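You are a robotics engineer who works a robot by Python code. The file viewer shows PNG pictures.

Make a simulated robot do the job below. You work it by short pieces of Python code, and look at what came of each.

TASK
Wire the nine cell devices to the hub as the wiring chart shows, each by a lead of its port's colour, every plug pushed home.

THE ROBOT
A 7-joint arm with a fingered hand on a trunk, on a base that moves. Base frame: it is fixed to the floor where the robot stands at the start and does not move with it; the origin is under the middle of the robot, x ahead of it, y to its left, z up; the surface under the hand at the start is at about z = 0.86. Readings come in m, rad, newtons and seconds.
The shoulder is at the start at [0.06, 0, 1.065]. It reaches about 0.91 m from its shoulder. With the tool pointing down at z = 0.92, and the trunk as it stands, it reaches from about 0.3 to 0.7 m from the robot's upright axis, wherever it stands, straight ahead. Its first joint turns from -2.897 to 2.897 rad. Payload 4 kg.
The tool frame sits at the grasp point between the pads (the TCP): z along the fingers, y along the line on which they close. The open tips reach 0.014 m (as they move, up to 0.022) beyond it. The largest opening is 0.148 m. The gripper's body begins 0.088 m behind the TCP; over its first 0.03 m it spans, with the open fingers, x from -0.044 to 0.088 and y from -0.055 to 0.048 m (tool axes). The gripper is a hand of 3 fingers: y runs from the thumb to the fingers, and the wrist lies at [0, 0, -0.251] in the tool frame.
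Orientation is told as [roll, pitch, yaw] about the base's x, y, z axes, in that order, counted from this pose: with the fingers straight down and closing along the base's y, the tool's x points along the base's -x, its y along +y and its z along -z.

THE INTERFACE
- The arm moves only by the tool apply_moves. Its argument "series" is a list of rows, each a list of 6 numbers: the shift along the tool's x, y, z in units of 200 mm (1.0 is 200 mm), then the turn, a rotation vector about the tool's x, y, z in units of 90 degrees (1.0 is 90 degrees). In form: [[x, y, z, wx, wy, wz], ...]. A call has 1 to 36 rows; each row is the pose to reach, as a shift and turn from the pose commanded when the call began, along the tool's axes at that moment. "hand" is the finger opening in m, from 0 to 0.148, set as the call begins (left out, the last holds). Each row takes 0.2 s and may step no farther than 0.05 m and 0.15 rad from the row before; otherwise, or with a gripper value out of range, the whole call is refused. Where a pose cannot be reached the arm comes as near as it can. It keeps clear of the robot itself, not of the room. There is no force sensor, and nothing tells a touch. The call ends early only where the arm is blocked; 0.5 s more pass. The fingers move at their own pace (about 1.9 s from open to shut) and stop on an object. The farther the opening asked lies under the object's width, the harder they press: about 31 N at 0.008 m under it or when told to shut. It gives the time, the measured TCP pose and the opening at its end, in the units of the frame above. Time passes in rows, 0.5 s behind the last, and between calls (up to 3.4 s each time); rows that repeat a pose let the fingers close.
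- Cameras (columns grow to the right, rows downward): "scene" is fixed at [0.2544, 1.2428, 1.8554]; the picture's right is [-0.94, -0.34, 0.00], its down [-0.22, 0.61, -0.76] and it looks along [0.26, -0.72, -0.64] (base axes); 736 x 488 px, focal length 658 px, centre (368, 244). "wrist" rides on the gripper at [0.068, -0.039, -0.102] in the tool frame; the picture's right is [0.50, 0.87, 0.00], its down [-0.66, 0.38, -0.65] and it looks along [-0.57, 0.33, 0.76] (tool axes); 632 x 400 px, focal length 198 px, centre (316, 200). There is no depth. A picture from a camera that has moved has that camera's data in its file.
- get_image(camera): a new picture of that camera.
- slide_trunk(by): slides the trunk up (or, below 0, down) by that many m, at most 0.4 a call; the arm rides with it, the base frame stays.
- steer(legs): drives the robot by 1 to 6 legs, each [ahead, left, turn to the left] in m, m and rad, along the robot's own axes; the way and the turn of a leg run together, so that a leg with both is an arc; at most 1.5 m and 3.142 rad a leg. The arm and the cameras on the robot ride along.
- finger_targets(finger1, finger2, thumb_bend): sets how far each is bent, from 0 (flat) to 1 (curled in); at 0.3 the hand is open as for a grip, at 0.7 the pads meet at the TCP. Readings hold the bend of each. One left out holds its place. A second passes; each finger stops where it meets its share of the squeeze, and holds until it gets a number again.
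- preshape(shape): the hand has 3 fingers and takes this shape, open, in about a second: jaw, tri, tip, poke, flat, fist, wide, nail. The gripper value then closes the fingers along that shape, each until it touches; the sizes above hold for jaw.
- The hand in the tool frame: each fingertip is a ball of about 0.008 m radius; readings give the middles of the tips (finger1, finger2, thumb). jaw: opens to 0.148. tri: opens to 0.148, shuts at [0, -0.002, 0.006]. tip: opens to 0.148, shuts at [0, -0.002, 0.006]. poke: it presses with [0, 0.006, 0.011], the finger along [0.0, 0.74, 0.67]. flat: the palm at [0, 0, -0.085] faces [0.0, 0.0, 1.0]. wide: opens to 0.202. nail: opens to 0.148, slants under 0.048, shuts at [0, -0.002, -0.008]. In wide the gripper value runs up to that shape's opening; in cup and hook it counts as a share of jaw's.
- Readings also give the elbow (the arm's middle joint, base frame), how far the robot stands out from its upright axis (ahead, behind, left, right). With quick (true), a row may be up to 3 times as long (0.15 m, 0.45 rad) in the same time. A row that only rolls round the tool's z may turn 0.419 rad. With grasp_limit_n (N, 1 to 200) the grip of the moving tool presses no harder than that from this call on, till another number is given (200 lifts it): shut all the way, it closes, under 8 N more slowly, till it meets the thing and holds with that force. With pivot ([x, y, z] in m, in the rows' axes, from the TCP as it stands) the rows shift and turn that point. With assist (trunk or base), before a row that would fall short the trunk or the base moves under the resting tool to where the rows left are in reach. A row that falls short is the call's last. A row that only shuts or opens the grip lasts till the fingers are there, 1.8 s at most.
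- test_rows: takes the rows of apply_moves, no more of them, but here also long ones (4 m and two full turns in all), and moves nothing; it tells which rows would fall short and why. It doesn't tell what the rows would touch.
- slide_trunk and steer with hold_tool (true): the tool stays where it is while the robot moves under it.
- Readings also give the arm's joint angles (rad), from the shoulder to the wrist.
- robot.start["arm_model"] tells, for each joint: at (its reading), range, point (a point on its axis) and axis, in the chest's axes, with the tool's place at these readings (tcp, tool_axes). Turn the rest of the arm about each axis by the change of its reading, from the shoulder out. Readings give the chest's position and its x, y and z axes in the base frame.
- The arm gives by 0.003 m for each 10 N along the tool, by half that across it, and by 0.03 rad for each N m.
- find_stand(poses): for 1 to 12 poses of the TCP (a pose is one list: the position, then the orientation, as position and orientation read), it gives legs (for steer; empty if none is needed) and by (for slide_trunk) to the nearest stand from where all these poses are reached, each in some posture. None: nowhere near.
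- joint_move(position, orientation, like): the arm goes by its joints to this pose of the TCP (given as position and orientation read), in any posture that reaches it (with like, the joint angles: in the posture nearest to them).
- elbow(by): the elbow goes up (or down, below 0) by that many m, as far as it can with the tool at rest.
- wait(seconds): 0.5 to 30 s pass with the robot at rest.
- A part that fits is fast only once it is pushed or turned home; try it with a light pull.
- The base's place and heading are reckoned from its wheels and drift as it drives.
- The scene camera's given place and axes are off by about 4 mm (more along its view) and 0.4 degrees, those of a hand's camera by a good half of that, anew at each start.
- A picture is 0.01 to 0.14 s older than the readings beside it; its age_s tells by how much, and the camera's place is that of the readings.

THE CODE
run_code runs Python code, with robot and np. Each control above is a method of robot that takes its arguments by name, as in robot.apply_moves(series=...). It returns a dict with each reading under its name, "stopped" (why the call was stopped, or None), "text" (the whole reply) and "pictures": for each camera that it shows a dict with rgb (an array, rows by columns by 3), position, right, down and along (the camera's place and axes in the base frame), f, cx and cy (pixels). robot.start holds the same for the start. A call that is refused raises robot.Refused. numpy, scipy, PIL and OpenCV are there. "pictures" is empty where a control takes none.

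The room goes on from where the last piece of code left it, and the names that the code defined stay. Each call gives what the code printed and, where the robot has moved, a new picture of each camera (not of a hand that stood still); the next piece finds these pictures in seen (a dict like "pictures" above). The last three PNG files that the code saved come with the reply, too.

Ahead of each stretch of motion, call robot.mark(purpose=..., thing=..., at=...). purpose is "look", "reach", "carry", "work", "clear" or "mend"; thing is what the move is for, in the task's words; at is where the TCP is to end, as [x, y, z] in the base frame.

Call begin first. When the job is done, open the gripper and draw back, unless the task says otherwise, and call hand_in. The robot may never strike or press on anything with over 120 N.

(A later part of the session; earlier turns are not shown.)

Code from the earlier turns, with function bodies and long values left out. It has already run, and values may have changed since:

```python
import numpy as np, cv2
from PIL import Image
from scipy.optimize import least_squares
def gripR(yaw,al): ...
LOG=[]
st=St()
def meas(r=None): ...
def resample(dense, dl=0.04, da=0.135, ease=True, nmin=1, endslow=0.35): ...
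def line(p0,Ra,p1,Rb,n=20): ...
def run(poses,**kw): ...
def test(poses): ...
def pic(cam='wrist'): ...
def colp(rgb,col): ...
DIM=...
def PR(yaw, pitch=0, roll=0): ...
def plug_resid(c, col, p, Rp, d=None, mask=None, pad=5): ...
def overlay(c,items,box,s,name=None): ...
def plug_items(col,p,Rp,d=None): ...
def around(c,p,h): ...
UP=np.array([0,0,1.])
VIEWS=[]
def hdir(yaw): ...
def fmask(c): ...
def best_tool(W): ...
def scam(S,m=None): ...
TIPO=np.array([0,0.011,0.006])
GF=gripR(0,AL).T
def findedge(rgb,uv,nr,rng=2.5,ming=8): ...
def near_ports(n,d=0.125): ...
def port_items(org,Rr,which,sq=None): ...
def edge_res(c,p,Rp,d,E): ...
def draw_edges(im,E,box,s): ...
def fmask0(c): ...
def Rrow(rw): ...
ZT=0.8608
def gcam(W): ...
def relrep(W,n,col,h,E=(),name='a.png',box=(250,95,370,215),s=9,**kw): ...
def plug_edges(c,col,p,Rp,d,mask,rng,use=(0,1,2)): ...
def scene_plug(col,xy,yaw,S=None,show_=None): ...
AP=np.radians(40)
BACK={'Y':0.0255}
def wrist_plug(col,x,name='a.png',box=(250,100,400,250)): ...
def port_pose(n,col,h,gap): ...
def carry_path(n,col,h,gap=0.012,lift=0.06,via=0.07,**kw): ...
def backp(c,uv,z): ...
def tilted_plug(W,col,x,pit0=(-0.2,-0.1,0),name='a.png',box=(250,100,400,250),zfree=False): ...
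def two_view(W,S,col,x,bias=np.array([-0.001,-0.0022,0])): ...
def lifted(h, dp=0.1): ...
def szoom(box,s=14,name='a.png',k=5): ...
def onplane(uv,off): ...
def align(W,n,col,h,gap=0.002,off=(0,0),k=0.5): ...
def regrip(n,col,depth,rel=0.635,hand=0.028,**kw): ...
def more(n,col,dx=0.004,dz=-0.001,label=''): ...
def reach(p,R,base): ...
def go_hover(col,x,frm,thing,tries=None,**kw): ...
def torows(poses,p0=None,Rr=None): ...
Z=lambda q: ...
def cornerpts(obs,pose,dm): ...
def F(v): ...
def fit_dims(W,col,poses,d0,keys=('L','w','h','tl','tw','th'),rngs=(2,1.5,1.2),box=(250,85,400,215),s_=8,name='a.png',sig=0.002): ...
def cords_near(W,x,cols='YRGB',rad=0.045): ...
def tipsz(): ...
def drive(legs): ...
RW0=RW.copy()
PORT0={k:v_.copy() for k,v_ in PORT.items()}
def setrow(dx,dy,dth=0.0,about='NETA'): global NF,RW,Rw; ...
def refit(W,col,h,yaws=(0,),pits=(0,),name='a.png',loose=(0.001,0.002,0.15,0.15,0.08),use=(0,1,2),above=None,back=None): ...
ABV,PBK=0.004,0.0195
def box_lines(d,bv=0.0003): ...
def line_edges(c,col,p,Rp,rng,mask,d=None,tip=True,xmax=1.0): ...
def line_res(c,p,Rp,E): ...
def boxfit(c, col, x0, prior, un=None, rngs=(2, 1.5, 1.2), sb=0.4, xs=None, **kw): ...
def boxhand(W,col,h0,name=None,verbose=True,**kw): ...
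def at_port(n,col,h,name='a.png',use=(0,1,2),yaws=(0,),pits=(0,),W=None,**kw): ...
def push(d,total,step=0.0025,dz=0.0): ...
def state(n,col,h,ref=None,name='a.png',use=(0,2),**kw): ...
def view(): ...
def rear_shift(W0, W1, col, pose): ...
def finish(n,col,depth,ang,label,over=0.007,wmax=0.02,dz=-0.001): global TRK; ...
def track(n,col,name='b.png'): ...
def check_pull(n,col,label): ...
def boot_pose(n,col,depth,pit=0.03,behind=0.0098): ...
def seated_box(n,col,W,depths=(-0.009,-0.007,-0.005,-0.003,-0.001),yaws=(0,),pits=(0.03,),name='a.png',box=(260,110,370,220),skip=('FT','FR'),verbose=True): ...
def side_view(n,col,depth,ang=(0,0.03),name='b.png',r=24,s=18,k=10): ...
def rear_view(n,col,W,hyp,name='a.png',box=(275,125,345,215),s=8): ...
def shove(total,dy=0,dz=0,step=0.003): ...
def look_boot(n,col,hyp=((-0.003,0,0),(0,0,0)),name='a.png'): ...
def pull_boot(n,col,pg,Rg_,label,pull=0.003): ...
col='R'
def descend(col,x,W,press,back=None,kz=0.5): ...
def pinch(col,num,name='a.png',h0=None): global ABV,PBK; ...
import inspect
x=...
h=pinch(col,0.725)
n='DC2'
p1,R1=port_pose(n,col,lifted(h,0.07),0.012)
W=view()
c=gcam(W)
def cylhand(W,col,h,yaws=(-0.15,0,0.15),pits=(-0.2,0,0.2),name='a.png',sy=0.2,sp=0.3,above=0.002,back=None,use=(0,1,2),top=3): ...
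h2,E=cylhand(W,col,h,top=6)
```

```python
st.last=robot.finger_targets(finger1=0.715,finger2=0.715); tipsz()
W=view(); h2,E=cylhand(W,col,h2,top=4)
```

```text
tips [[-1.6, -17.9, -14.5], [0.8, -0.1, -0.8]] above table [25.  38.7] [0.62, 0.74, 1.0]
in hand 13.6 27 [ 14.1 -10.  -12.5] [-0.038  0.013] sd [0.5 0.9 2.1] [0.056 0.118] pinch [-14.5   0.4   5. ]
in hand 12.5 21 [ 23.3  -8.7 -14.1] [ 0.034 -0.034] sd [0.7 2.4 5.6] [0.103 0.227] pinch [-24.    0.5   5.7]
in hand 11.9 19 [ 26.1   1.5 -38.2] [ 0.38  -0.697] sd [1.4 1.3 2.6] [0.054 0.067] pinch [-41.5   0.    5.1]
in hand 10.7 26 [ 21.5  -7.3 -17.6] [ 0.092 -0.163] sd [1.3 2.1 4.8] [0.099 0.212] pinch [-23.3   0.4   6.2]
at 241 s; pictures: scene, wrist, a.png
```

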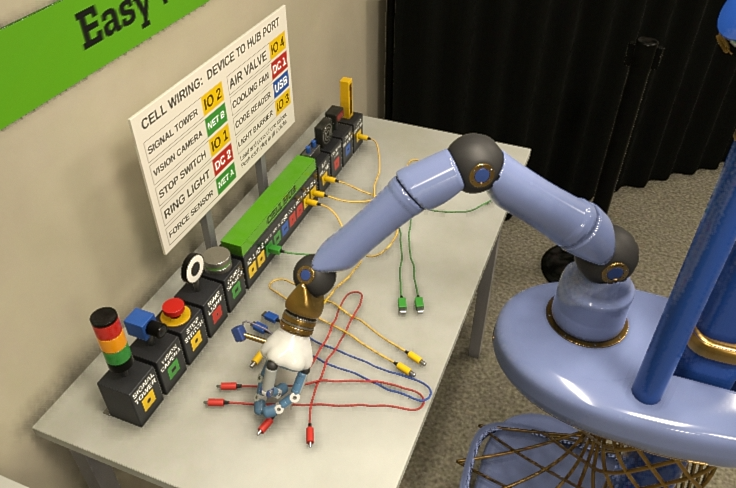

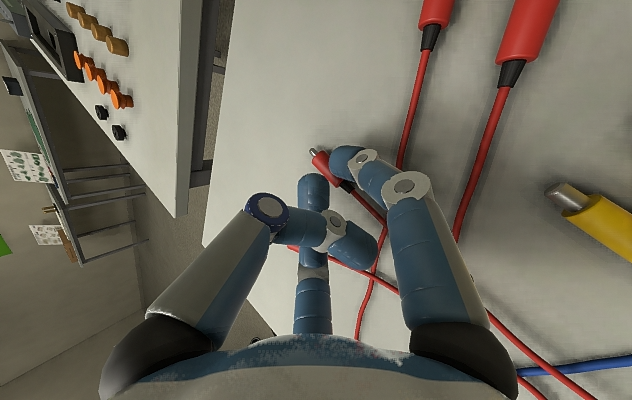

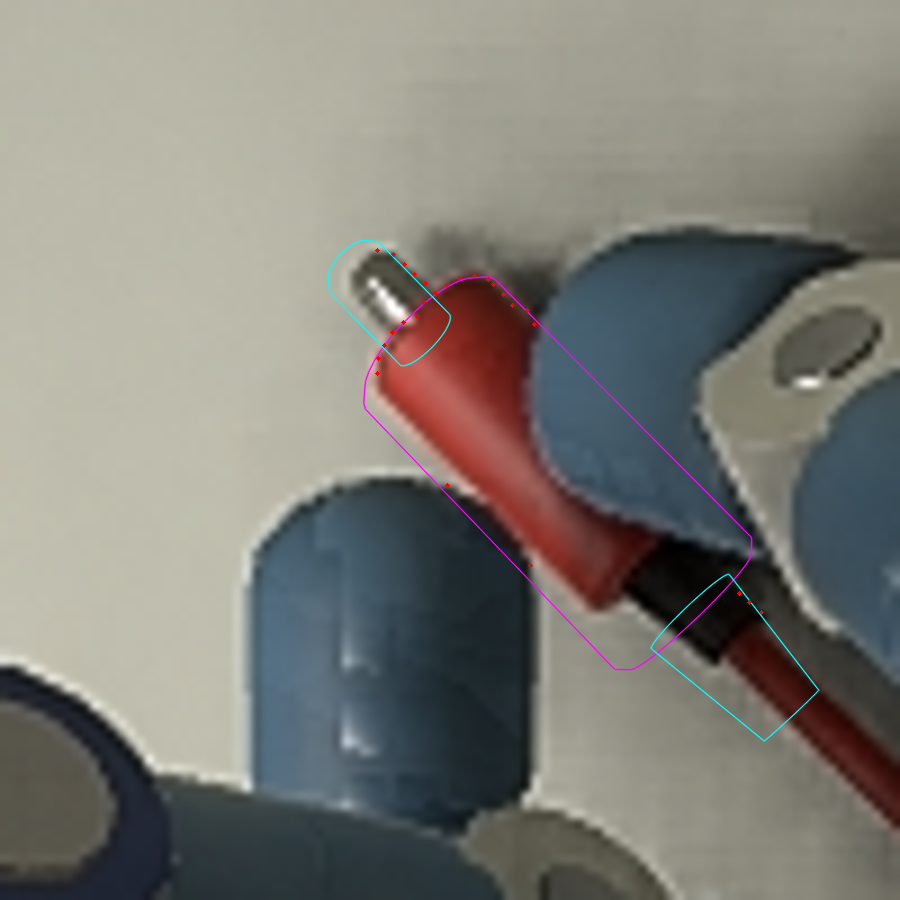

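```python
for r in LOG:
    z=(r['position'][2]-ZT)*1e3
    if z<27 and r['t']>60:
        t=np.array(r['fingertips'])@GF*1e3; pm,Rm=meas(r)
        print('%.1f'%r['t'],r['bend'],t[:2].round(1).tolist(),'z %.1f'%z,'tips above',((pm+np.array(r['fingertips'])[:2]@Rm.T)[:,2]*1e3-ZT*1e3).round(1),np.round(r['position'],3),np.round(r['orientation'],3))
print()
for W_ in VIEWS:
    r=W_.get('read')
    if r is not None and (r['position'][2]-ZT)<0.027 and r['t']>60: print('%.1f'%r['t'],'cmd z %.1f'%((W_['cmd'][0][2]-ZT)*1e3),'z %.1f'%((r['position'][2]-ZT)*1e3),r['bend'],(np.array(r['fingertips'])[:2]*1e3).round(1).tolist())
print(robot.start.keys())
```

```text
69.3 [0.63, 0.63, 1.0] [[-3.6, -18.8, -9.8], [-4.6, 18.7, -9.7]] z 17.5 tips above [7.6 7.7] [0.478 0.07  0.878] [-0.694  0.001 -2.56 ]
94.4 [0.63, 0.63, 1.0] [[-4.0, -20.2, -8.7], [-4.7, 18.3, -9.3]] z 17.8 tips above [9.  8.4] [ 0.552 -0.098  0.879] [-0.699  0.001 -2.509]
119.1 [0.63, 0.62, 1.0] [[-4.9, -18.9, -10.3], [-3.8, 19.5, -11.5]] z 20.6 tips above [10.2  8.9] [ 0.537 -0.168  0.881] [-0.698  0.002 -2.589]
130.1 [0.62, 0.62, 1.0] [[-5.7, -21.1, -10.9], [-5.6, 21.2, -10.7]] z 19.0 tips above [8. 8.] [ 0.517 -0.129  0.88 ] [-0.696  0.004 -2.779]
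155.2 [0.62, 0.61, 1.0] [[-5.7, -21.7, -9.9], [-6.6, 21.7, -10.4]] z 18.9 tips above [8.8 8.3] [ 0.472 -0.186  0.88 ] [-0.702 -0.001 -1.621]
161.1 [0.62, 0.62, 1.0] [[-5.1, -19.9, -11.6], [-4.8, 19.7, -11.4]] z 21.3 tips above [9.6 9.7] [ 0.46  -0.187  0.882] [-0.696  0.003 -1.561]
220.6 [0.62, 0.67, 1.0] [[-4.6, -19.7, -11.6], [0.7, 15.8, -3.6]] z 21.8 tips above [10.  18.2] [0.65  0.663 0.883] [-0.704 -0.003  2.902]
221.5 [0.62, 0.65, 1.0] [[-4.6, -19.7, -11.6], [-2.8, 17.3, -8.1]] z 24.9 tips above [13.2 16.6] [0.65  0.664 0.886] [-0.703  0.003  2.901]
225.6 [0.63, 0.63, 1.0] [[-5.0, -18.7, -10.3], [-4.0, 20.0, -9.8]] z 18.9 tips above [8.5 8.9] [0.651 0.661 0.88 ] [-0.705  0.003  2.902]
226.3 [0.64, 0.64, 1.0] [[-2.9, -19.0, -8.0], [-3.3, 19.0, -7.8]] z 16.0 tips above [7.9 8. ] [0.65  0.662 0.877] [-0.707  0.002  2.902]
238.0 [0.63, 0.63, 1.0] [[-5.0, -20.2, -9.9], [-4.2, 18.7, -10.7]] z 18.8 tips above [8.8 8. ] [0.65  0.665 0.88 ] [-0.701  0.     2.938]

70.1 cmd z 15.7 z 16.0 [0.68, 0.68, 1.0] [[12.0, 4.1, 4.5], [-12.7, 4.0, 5.0]]
95.3 cmd z 16.7 z 15.9 [0.67, 0.68, 1.0] [[13.0, 4.9, 6.2], [-13.3, 3.7, 5.8]]
120.4 cmd z 18.9 z 17.6 [0.83, 0.71, 1.0] [[-11.1, -5.0, -13.7], [-4.6, 3.9, 1.8]]
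120.4 cmd z 18.9 z 17.6 [0.83, 0.71, 1.0] [[-11.1, -5.0, -13.7], [-4.6, 3.9, 1.8]]
121.9 cmd z 18.9 z 21.5 [0.61, 0.55, 1.0] [[21.1, 11.5, 6.6], [-32.2, 16.5, 5.0]]
131.0 cmd z 16.9 z 16.8 [0.69, 0.69, 1.0] [[12.0, 4.7, 2.8], [-12.3, 4.8, 3.7]]
156.4 cmd z 18.2 z 19.2 [0.81, 0.63, 1.0] [[-3.0, -9.2, -10.9], [-18.3, 10.2, 6.5]]
157.7 cmd z 18.2 z 19.5 [0.73, 0.62, 1.0] [[3.1, -3.3, 3.8], [-18.2, 13.0, 4.8]]
162.4 cmd z 20.5 z 21.3 [0.65, 0.65, 1.0] [[14.3, 6.7, 6.2], [-14.5, 7.3, 7.1]]
163.4 cmd z 20.5 z 21.4 [0.65, 0.65, 1.0] [[14.1, 5.0, 9.2], [-14.3, 4.7, 8.7]]
220.6 cmd z 14.0 z 21.8 [0.62, 0.67, 1.0] [[19.7, 10.7, 6.3], [-15.8, 1.7, 3.3]]
224.4 cmd z 23.0 z 25.3 [0.62, 0.62, 1.0] [[19.7, 10.7, 6.3], [-20.3, 12.3, 6.0]]
225.6 cmd z 14.4 z 18.9 [0.63, 0.63, 1.0] [[18.7, 10.3, 5.0], [-20.0, 9.2, 5.2]]
226.3 cmd z 10.9 z 16.0 [0.64, 0.64, 1.0] [[19.0, 7.2, 4.5], [-19.0, 7.4, 4.1]]
227.6 cmd z 10.9 z 17.7 [0.66, 0.66, 1.0] [[13.5, 4.4, 7.2], [-12.7, 5.5, 6.1]]
238.0 cmd z 15.2 z 18.8 [0.63, 0.63, 1.0] [[20.2, 10.0, 4.7], [-18.7, 9.9, 5.8]]
239.0 cmd z 15.2 z 18.9 [0.67, 0.65, 1.0] [[10.1, 4.6, 9.5], [-13.8, 5.7, 8.0]]
dict_keys(['stopped', 'text', 't', 'position', 'orientation', 'width', 'shape', 'bend', 'fingertips', 'joint angles', 'elbow', 'trunk travel left (down, up)', 'robot x, y, heading', 'stands out', 'chest position', 'chest axes', 'pictures', 'arm_model'])
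at 241 s; pictures: none, as the robot has not moved
```

```python
import linecache,re
ks=[k for k in linecache.cache if not k.endswith('.py')]
print(len(ks),ks[:3],ks[-3:])
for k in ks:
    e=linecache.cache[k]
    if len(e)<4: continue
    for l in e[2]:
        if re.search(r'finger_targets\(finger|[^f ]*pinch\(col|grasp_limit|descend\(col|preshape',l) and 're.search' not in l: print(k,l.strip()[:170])
```

```text
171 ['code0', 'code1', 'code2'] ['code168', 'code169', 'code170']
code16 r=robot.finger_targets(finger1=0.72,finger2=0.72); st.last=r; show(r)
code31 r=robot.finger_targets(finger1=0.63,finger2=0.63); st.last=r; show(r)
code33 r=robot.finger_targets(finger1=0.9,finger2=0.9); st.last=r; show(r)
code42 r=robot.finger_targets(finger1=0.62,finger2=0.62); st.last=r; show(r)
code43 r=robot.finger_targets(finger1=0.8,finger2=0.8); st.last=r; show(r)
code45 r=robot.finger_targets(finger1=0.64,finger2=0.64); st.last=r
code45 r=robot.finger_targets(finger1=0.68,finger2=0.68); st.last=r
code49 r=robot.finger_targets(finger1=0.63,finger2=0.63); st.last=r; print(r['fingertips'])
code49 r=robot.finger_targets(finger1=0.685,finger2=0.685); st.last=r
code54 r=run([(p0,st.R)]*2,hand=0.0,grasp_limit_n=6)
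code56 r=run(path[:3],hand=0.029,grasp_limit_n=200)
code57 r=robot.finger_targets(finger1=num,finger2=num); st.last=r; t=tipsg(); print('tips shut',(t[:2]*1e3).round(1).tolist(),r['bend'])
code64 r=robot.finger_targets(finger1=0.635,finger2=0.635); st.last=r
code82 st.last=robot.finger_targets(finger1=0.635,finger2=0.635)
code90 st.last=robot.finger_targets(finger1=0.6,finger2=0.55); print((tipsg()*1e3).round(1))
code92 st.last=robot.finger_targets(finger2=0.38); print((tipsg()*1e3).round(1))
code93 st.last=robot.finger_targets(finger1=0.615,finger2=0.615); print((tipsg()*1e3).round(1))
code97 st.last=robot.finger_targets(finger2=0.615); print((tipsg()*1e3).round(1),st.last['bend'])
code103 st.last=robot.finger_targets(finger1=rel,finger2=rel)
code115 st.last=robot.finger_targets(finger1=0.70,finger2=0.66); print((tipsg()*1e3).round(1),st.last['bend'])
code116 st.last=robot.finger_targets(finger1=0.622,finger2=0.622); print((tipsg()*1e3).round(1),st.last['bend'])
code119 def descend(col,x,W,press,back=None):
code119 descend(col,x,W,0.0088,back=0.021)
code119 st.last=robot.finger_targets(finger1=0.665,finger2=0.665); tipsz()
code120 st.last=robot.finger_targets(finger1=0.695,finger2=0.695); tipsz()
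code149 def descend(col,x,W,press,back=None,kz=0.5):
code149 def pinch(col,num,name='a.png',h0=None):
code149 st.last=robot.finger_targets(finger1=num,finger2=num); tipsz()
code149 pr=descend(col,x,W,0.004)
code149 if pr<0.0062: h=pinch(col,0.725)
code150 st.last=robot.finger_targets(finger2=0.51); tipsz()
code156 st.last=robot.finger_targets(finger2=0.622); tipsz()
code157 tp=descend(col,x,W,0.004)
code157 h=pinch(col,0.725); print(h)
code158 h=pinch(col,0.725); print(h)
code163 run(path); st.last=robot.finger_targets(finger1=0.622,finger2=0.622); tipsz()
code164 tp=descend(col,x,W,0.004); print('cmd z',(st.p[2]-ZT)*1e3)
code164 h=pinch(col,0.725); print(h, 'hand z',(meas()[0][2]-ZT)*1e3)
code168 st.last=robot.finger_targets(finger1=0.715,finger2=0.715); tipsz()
at 241 s; pictures: none, as the robot has not moved
```

```python
robot.mark(purpose='mend',thing='grip the red plug anew',at=(st.p-0.02*UP).tolist())
st.last=robot.finger_targets(finger1=0.622,finger2=0.622); tipsz()
x=scene_plug(col,x[:2],x[2])+[0.0,0.002,0]
x,W=wrist_plug(col,x); cords_near(W,x)
```

```text
tips [[-5.9, -19.8, -11.5], [-4.9, 18.9, -12.4]] above table [27.7 26.9] [0.62, 0.62, 1.0]
scene plug [0.6569 0.6824 1.3355] 0.111
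vs cmd: cam [ 2.1 -0.6  2.3] [ 0.0023 -0.0019 -0.002 ] read [2.  0.8 2.2] [ 0.003   0.0004 -0.0024] fk [ 3.1 -0.3  1.5] [ 0.001   0.0012 -0.0026]
wrist plug [0.6564 0.6851 1.3556] 0.123 edges [0.6564 0.6852 1.3625] 61 0.26
[('R', -65, [-14.0, -9.0]), ('R', -45, [-44.0, -39.0]), ('R', -25, [9.0, 10.0]), ('R', -15, [9.0, 10.0]), ('R', -5, [9.0, 10.0]), ('R', 5, [9.0, 10.0])]
at 242 s; pictures: scene, wrist, a.png
```

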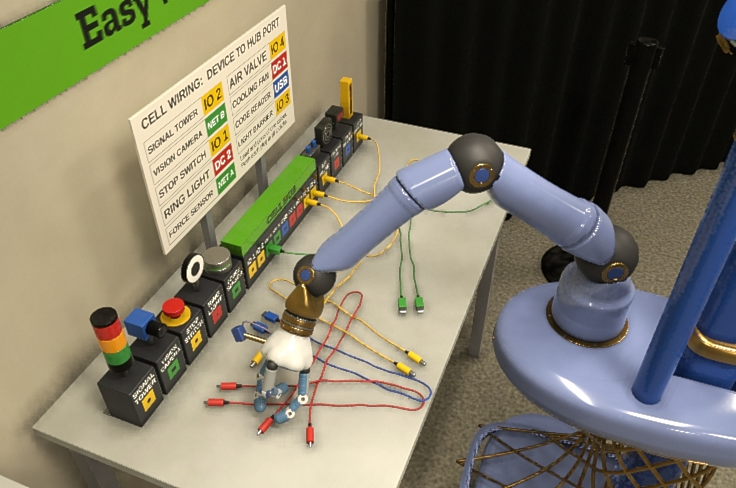

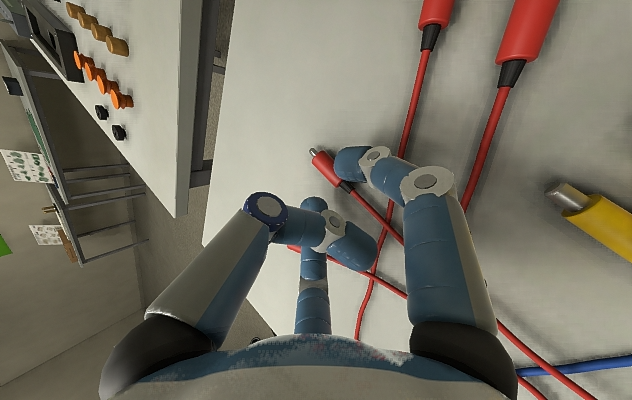

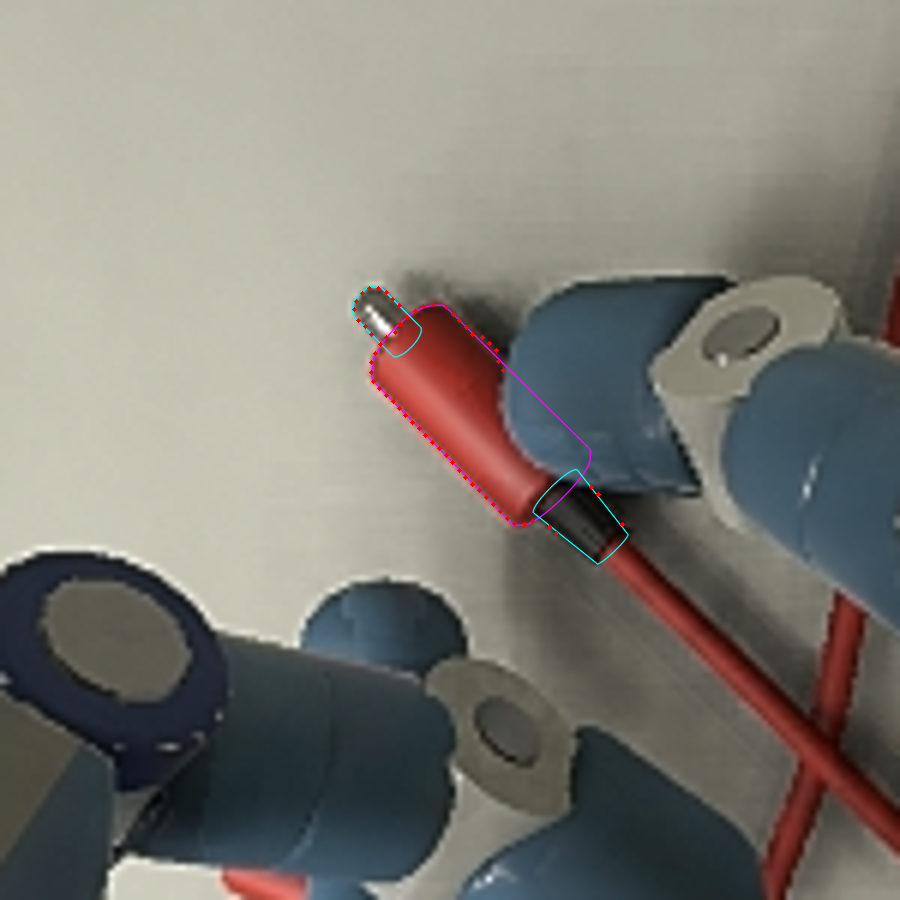

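```python
def descend(col,x,W,press,back=None,kz=0.5,kxy=0.7):
    pb,Rb=best_tool(W); lag=(pb-st.p)*[kxy,kxy,kz]
    Rg=gripR(x[2],AP); g=np.r_[x[:2],ZT+press]-(back or BACK[col])*hdir(x[2]); p1=g-Rg@TIPO-lag
    hgt=st.p[2]-p1[2]; top=min(0.018,hgt); pm=p1+top*UP-0.001*hdir(x[2])
    path=resample(line(st.p,st.R,pm,Rg),dl=0.012,da=0.1,ease=False)+[(p1+0.45*top*UP,Rg),(p1+0.11*top*UP,Rg),(p1,Rg)]
    r=run(path); tipsz()
    W=view(); pb,Rb=best_tool(W); print('cmd z %.1f hand z %.1f'%((st.p[2]-ZT)*1e3,(pb[2]-ZT)*1e3),'side',round(((pb+Rb@TIPO-g)@hdir(x[2]+np.pi/2))*1e3,1)); return pb[2]-ZT
zz=descend(col,x,W,0.004,kxy=0.9)
if zz<0.0195:
    h=pinch(col,0.9); print(h,'hand z',(meas()[0][2]-ZT)*1e3)
```

```text
t 243.6 rows 4 err mm [2.7 0.3 4.4] rad [ 0.002 -0.003 -0.002] q [-0.374, 0.848, 0.22, 1.478, 0.829, 0.496, 1.58] 
tips [[-4.2, -19.3, -11.8], [-4.9, 19.2, -10.7]] above table [7.2 8.2] [0.63, 0.63, 1.0]
cmd z 14.7 hand z 19.3 side -0.5
tips [[-0.2, -10.9, -5.9], [-1.6, 13.1, -5.2]] above table [9.2 9.8] [0.69, 0.68, 1.0]
vs cmd: cam [ 0.2 -0.7  0.5] [ 0.0032 -0.0031 -0.0022] read [ 2.6 -0.6  0.4] [ 0.0024 -0.0026 -0.0019] fk [ 3.2 -0.1  0.7] [ 0.0024 -0.0033 -0.0022]
in hand mm [21.21  1.19 -5.72] ypr [ 0.01   0.036 -0.   ] sd [0.36 0.46 0.74] [0.015 0.027 0.001] n 76 rms 0.41
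pinch behind front 22.1 tips above axis 1.0
[ 0.02121366  0.00119    -0.00572064  0.00974348  0.03647736 -0.00000083] hand z 15.100000000000001
at 245 s; pictures: scene, wrist, a.png
```

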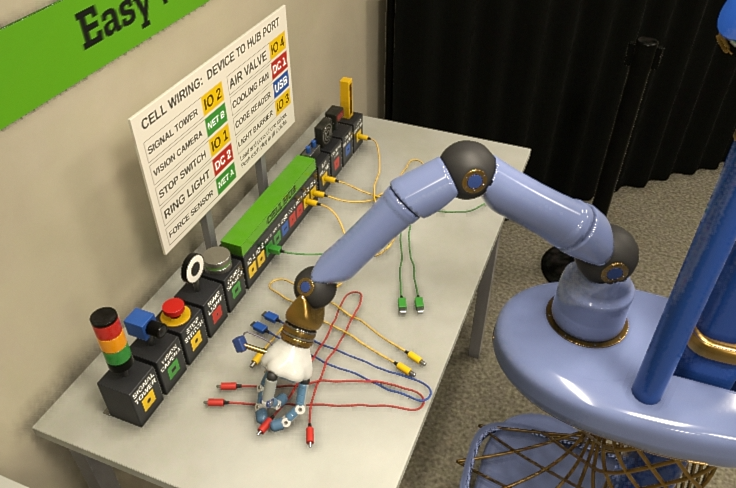

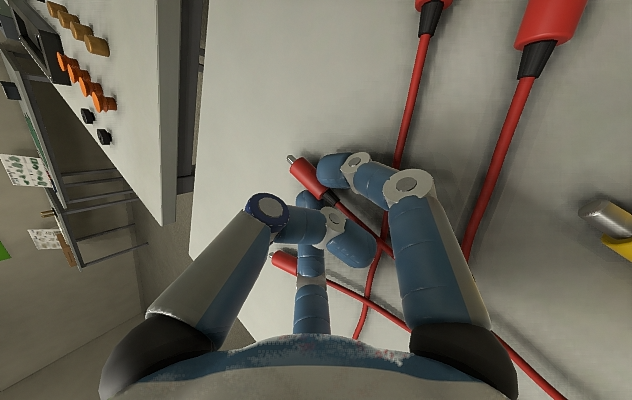

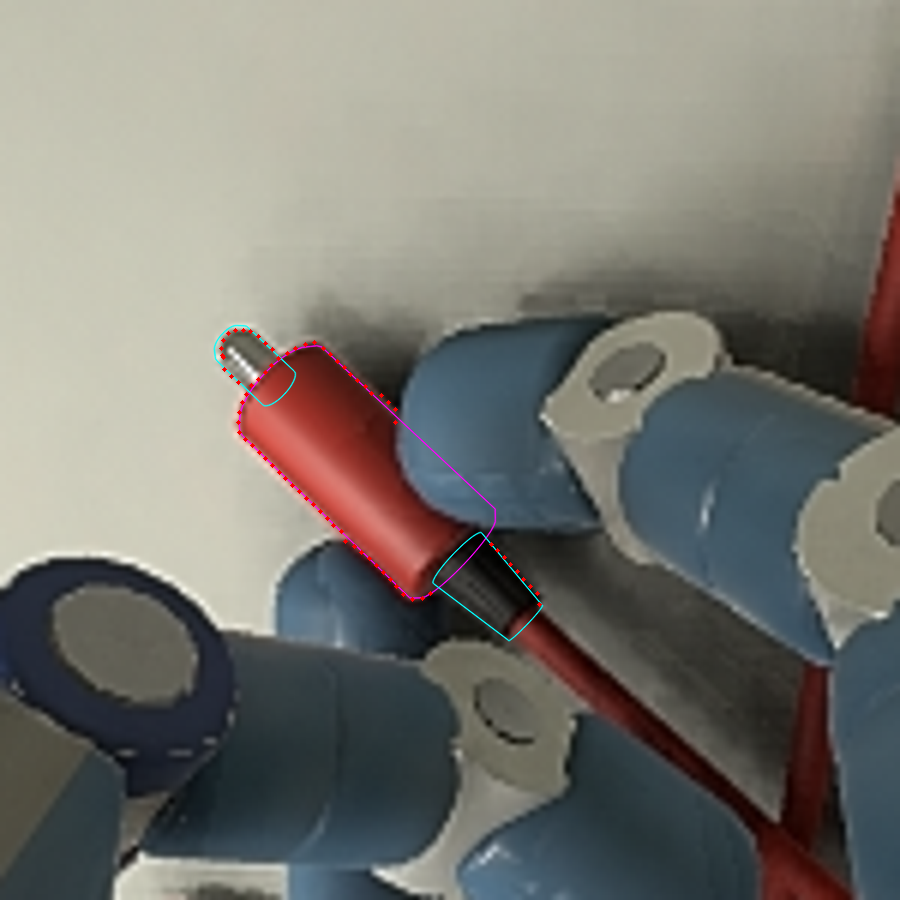

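```python
n='DC2'; hl=lifted(h,0.07); path=carry_path(n,col,hl); r=test(path)
if 'every row is in reach' in r['text']:
    robot.mark(purpose='carry',thing='red plug to DC 2',at=path[-1][0].tolist())
    run(path); tipsz()
    W=view(); h,E=cylhand(W,col,hl,name=None,sy=0.06); d,a,xp=relrep(W,n,col,h,E,name='a.png',box=(250,90,380,220),s=7)
```

```text
every row is in reach
fingertips at the last pose, as now bent (base frame): [[0.793, 0.108, 0.903], [0.793, 0.132, 0.903], [0.751, 0.121, 0.925]]
t 248.4 rows 17 err mm [3.3 1.1 1.4] rad [-0.    -0.005 -0.001] q [-0.073, 0.77, -0.443, 1.513, 0.892, 0.48, 2.297] 
tips [[-1.9, -11.9, -5.9], [-1.6, 13.1, -5.2]] above table [42.6 43.3] [0.69, 0.68, 1.0]
in hand 52.5 73 [20.8 -0.4 -4.7] [-0.047  0.084] sd [0.4 0.6 1. ] [0.029 0.046] pinch [-22.5  -0.    1. ]
in hand 52.5 73 [20.8 -0.4 -4.7] [-0.047  0.084] sd [0.4 0.6 1. ] [0.029 0.046] pinch [-22.5  -0.    1. ]
in hand 51.9 72 [20.8 -0.2 -5.1] [-0.033  0.061] sd [0.4 0.7 1.2] [0.035 0.057] pinch [-22.6   0.    0.9]
port DC2 [0.8353 0.1178 0.9006] rot [ 0.0018  0.0031 -0.0006] sq 0.03004 sd [0.09 0.07 0.17 2.75 2.23 1.59 0.05] n {'NETB': 0, 'USB': 0, 'DC1': 30, 'DC2': 34, 'IO3': 19, 'IO4': 7} rms px 0.18
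tip vs hole mm (in,left,up) [-9.17 -0.96  1.6 ] body front [-17.66  -0.47   1.7 ] yaw,pitch,roll [-0.058 -0.012 -0.007]
at 249 s; pictures: scene, wrist, a.png
```

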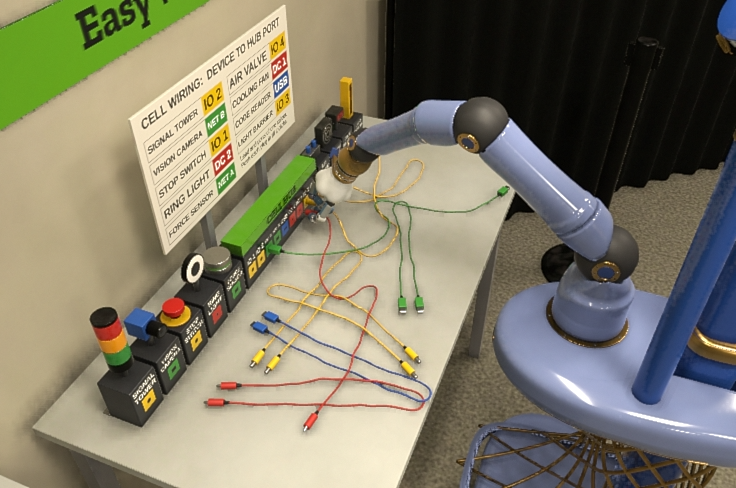

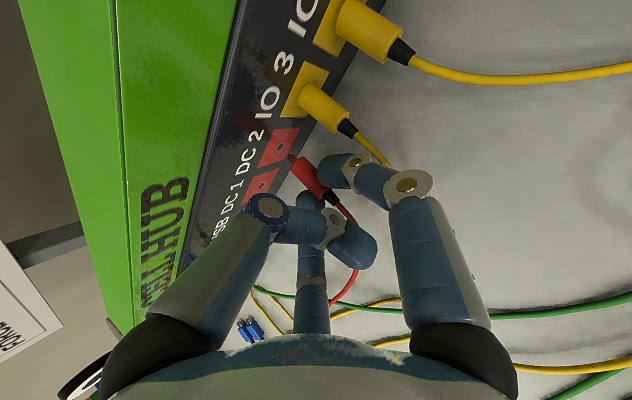

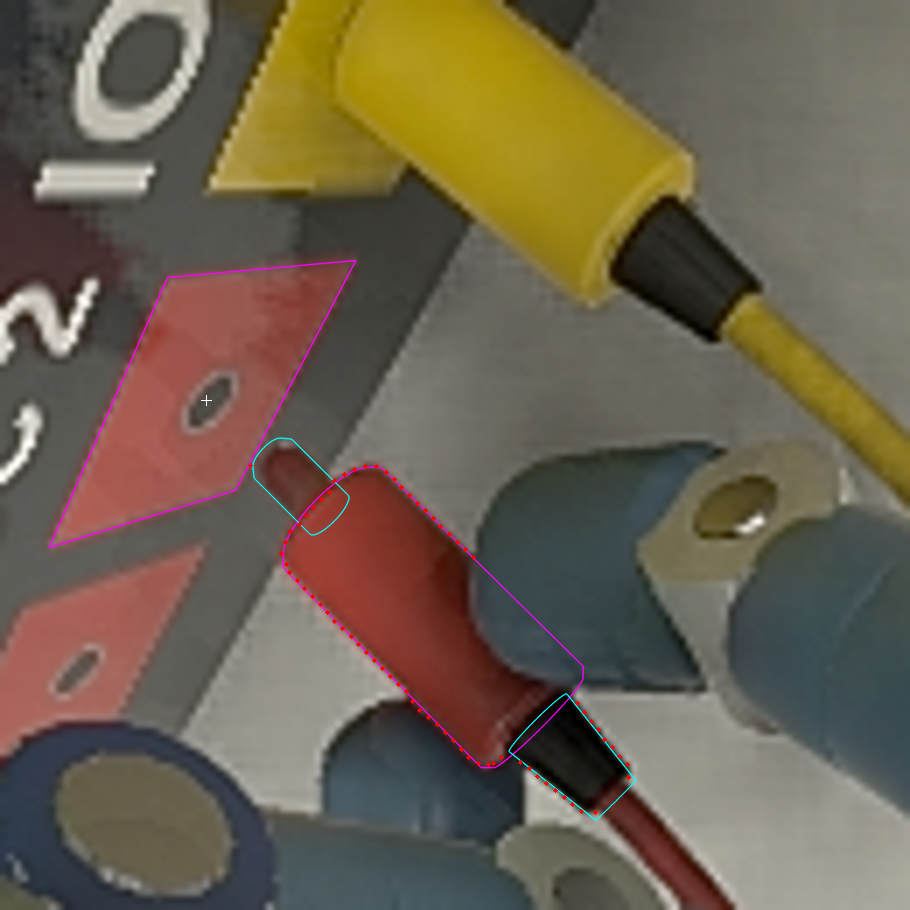

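```python
S=szoom((285,185,345,240),16,'b.png',k=8)
im=(255*(W['rgb'][135:200,270:340]/255.)**0.6).astype(np.uint8); Image.fromarray(im).resize((70*14,65*14),Image.BICUBIC).save('a.png')
```

```text
at 249 s; pictures: b.png, a.png
```

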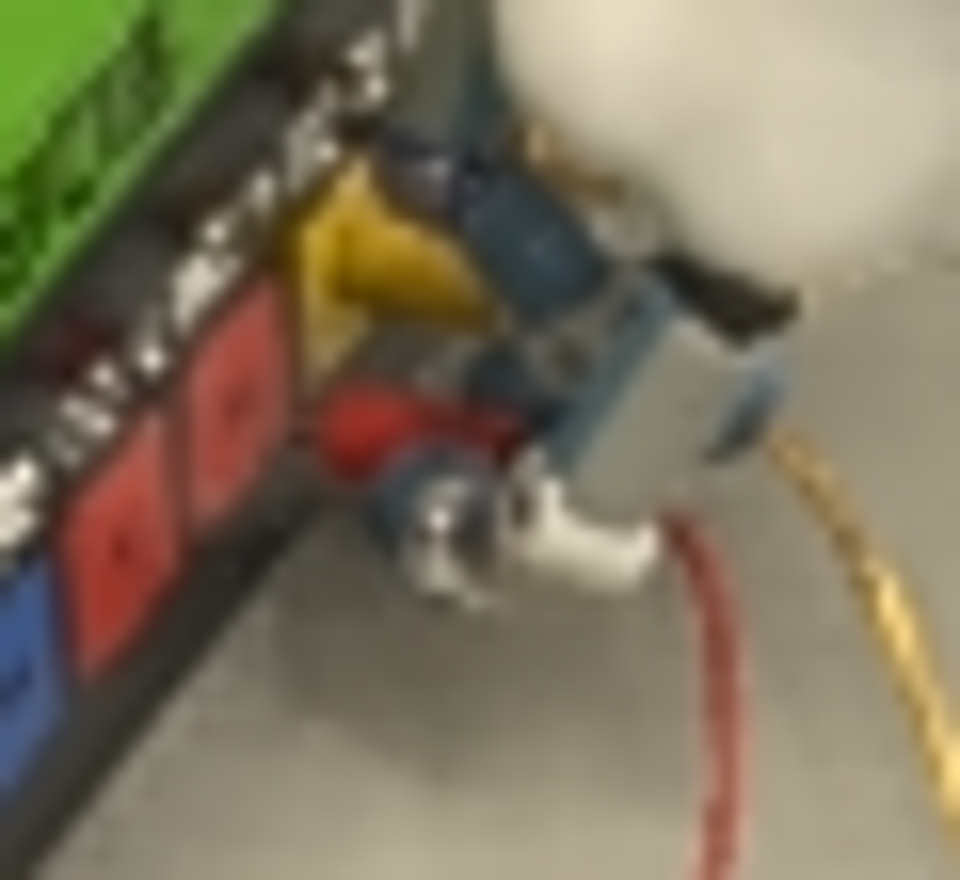

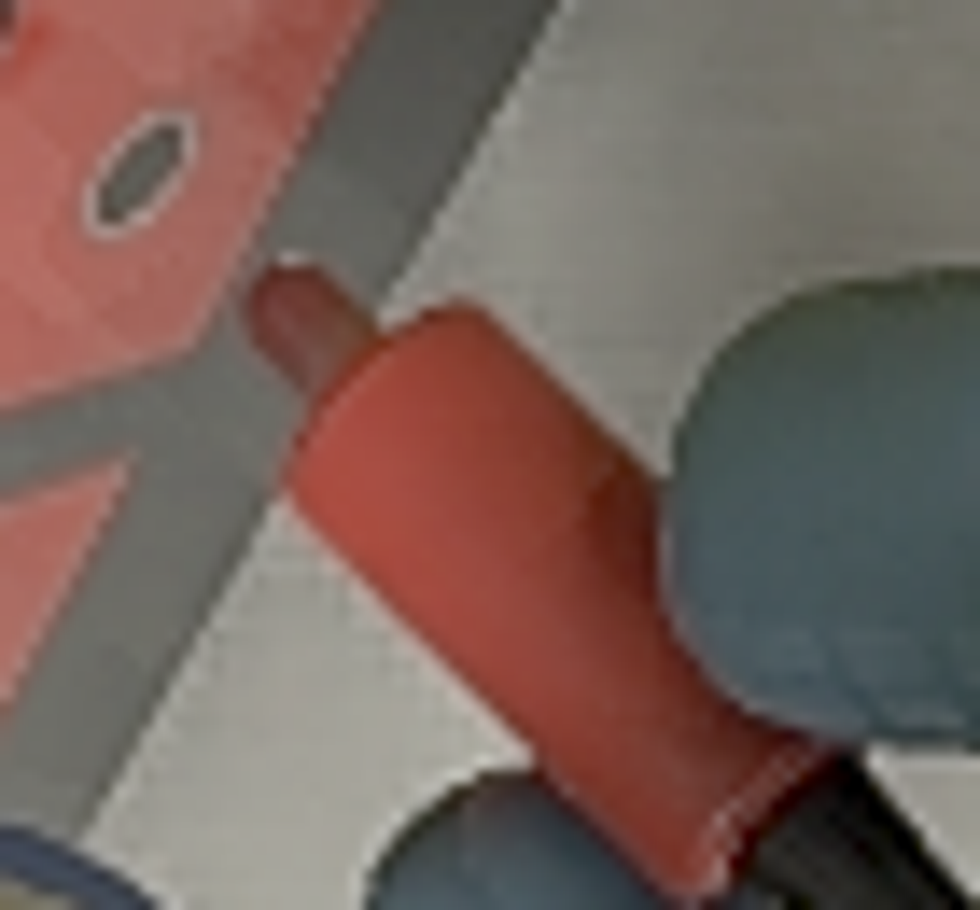

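```python
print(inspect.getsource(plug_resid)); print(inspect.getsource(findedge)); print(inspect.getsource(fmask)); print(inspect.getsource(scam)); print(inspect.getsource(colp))
for V in VIEWS[-14:]:
    if V['read']['t'] in (224.4,225.6,226.3,238.0,243.6):
        xx=np.array([0.6541,0.6825,1.33]) if V['read']['t']<230 else np.array([0.653,0.684,1.37]) if V['read']['t']<240 else np.array([0.6564,0.685,1.36])
        print(V['read']['t']); fit_dims(V,'R',[xx],DIM['R'],keys=('L','w','tl','tw'),name=None)
```

```text
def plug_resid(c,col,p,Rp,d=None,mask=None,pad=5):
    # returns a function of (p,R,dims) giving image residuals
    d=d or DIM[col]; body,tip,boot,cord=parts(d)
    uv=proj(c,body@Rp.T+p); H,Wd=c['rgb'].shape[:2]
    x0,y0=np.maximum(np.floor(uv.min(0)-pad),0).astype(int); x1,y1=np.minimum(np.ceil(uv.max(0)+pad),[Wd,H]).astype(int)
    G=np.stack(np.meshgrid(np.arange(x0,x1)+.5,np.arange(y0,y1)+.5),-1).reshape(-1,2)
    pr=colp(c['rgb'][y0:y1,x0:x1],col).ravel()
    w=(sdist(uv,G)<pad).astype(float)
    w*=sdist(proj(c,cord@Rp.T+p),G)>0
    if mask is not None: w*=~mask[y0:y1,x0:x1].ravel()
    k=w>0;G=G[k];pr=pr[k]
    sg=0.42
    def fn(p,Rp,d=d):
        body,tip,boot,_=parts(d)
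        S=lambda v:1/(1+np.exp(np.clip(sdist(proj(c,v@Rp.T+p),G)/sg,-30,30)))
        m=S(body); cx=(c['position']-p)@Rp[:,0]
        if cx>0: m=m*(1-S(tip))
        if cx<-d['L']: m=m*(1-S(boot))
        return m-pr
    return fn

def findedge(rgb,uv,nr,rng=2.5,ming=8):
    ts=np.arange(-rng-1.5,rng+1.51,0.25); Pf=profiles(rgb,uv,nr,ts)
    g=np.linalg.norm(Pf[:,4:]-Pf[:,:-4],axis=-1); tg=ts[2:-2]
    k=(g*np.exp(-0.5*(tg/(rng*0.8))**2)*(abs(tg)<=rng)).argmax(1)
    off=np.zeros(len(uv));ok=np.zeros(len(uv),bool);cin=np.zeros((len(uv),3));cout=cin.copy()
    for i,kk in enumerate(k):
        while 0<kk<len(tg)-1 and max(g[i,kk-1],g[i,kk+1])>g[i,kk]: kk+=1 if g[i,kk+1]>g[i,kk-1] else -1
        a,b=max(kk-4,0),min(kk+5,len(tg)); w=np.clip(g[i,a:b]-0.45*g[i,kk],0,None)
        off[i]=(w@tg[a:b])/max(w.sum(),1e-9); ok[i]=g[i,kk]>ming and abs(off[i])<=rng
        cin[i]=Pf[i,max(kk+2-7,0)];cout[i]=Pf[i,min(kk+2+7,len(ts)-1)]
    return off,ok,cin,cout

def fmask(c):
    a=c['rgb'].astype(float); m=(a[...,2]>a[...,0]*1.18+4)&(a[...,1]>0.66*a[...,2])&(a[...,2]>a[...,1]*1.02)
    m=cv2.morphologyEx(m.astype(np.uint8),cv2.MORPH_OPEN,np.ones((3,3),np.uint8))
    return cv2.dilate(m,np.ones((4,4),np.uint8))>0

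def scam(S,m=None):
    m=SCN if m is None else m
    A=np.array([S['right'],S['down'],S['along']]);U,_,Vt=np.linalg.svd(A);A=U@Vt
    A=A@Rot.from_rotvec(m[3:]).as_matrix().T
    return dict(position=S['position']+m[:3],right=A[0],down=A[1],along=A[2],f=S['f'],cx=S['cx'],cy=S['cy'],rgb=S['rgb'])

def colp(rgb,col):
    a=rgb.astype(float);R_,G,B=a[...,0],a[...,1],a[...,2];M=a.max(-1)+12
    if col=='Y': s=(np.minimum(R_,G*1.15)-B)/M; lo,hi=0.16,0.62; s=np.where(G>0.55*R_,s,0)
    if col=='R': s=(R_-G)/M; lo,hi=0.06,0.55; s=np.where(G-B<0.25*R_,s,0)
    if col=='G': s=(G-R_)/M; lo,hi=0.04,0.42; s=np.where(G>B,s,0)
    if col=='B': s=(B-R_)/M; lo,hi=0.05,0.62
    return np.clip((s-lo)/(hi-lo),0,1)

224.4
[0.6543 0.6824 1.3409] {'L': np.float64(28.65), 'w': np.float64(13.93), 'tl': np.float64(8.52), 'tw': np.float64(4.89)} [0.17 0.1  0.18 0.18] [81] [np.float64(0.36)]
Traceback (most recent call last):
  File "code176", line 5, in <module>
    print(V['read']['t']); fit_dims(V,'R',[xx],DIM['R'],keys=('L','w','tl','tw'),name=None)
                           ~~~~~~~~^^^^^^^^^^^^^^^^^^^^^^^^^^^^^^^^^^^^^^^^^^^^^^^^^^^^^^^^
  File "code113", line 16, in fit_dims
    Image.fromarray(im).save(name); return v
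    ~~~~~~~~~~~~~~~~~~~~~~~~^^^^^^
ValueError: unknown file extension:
at 249 s; pictures: none, as the robot has not moved
```

```python
vs=[]
for V in VIEWS[-14:]:
    if V['read']['t'] in (224.4,225.6,226.3,238.0,243.6):
        xx=np.array([0.6541,0.6825,1.33]) if V['read']['t']<230 else np.array([0.653,0.684,1.37]) if V['read']['t']<240 else np.array([0.6564,0.685,1.36])
        vs.append(fit_dims(V,'R',[xx],DIM['R'],keys=('L','w','tl','tw'),name='c.png')[3:])
m=np.mean(vs,0); print(m*1e3)
DIM['R'].update(L=m[0],w=m[1],h=m[1],tl=m[2],tw=m[3],th=m[3])
h,E=cylhand(W,col,hl,name=None,sy=0.06); d,a,xp=relrep(W,n,col,h,E,name='a.png',box=(250,90,380,220),s=7)
def scene_rel(n,col,dfront,a,ray=None,S=None,name='b.png'):
    # residual of the plug's front half in the scene picture, moved along the wrist camera's ray
    S=S or pic('scene'); cs=scam(S); R0=Rrow(RW0); Rp=R0@PR(a[0],a[1]); p=PORT0[n]+R0@dfront
    ray=R0@np.array([0.43,0.48,-0.76]); fn=plug_resid(cs,col,p,Rp,mask=fmask(cs),pad=2)
    s=least_squares(lambda v:fn(p+R0@np.array([v[0],0,v[1]]),Rp),[0,0],x_scale=1e-3,loss='soft_l1',f_scale=0.3); print('scene shift in, up',(s.x*1e3).round(1))
    bx=around(cs,p,18); Image.fromarray(np.hstack([overlay(cs,[],bx,20),overlay(cs,plug_items(col,p,Rp)+port_items(RW0[:3],R0,near_ports(n,0.05)),bx,20)])).save(name)
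df=d-PR(a[0],a[1])[:,0]*DIM[col]['tl']
scene_rel(n,col,df,a,S=S)
```

```text
[0.6543 0.6824 1.3409] {'L': np.float64(28.65), 'w': np.float64(13.93), 'tl': np.float64(8.52), 'tw': np.float64(4.89)} [0.17 0.1  0.18 0.18] [81] [np.float64(0.36)]
[0.6543 0.6809 1.3429] {'L': np.float64(28.44), 'w': np.float64(14.26), 'tl': np.float64(8.62), 'tw': np.float64(4.77)} [0.14 0.06 0.17 0.21] [86] [np.float64(0.26)]
[0.6542 0.6818 1.3481] {'L': np.float64(28.41), 'w': np.float64(14.07), 'tl': np.float64(8.27), 'tw': np.float64(5.28)} [0.13 0.06 0.17 0.22] [86] [np.float64(0.23)]
[0.6535 0.6838 1.3821] {'L': np.float64(28.3), 'w': np.float64(14.11), 'tl': np.float64(8.12), 'tw': np.float64(5.3)} [0.14 0.07 0.2  0.19] [84] [np.float64(0.23)]
[0.6565 0.6859 1.3641] {'L': np.float64(28.43), 'w': np.float64(14.13), 'tl': np.float64(8.56), 'tw': np.float64(5.01)} [0.14 0.06 0.18 0.21] [85] [np.float64(0.22)]
[28.44604126 14.09920793  8.41821063  5.05043019]
in hand 41.4 70 [21.7  1.7 -8.3] [ 0.03  -0.038] sd [0.4 0.7 1.1] [0.032 0.051] pinch [-23.6  -0.4   1.8]
in hand 41.0 70 [21.7  1.9 -8.6] [ 0.036 -0.048] sd [0.4 0.6 1. ] [0.031 0.051] pinch [-23.6  -0.4   1.9]
in hand 40.9 70 [21.7  1.9 -8.6] [ 0.035 -0.047] sd [0.4 0.7 1. ] [0.032 0.051] pinch [-23.6  -0.4   1.9]
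port DC2 [0.8353 0.1178 0.9006] rot [ 0.0018  0.0031 -0.0006] sq 0.03004 sd [0.09 0.07 0.17 2.75 2.23 1.59 0.05] n {'NETB': 0, 'USB': 0, 'DC1': 30, 'DC2': 34, 'IO3': 19, 'IO4': 7} rms px 0.18
tip vs hole mm (in,left,up) [-8.71  1.79 -3.12] body front [-17.05   1.64  -1.99] yaw,pitch,roll [ 0.018 -0.135  0.001]
scene shift in, up [2.6 3.6]
at 249 s; pictures: c.png, a.png, b.png
```

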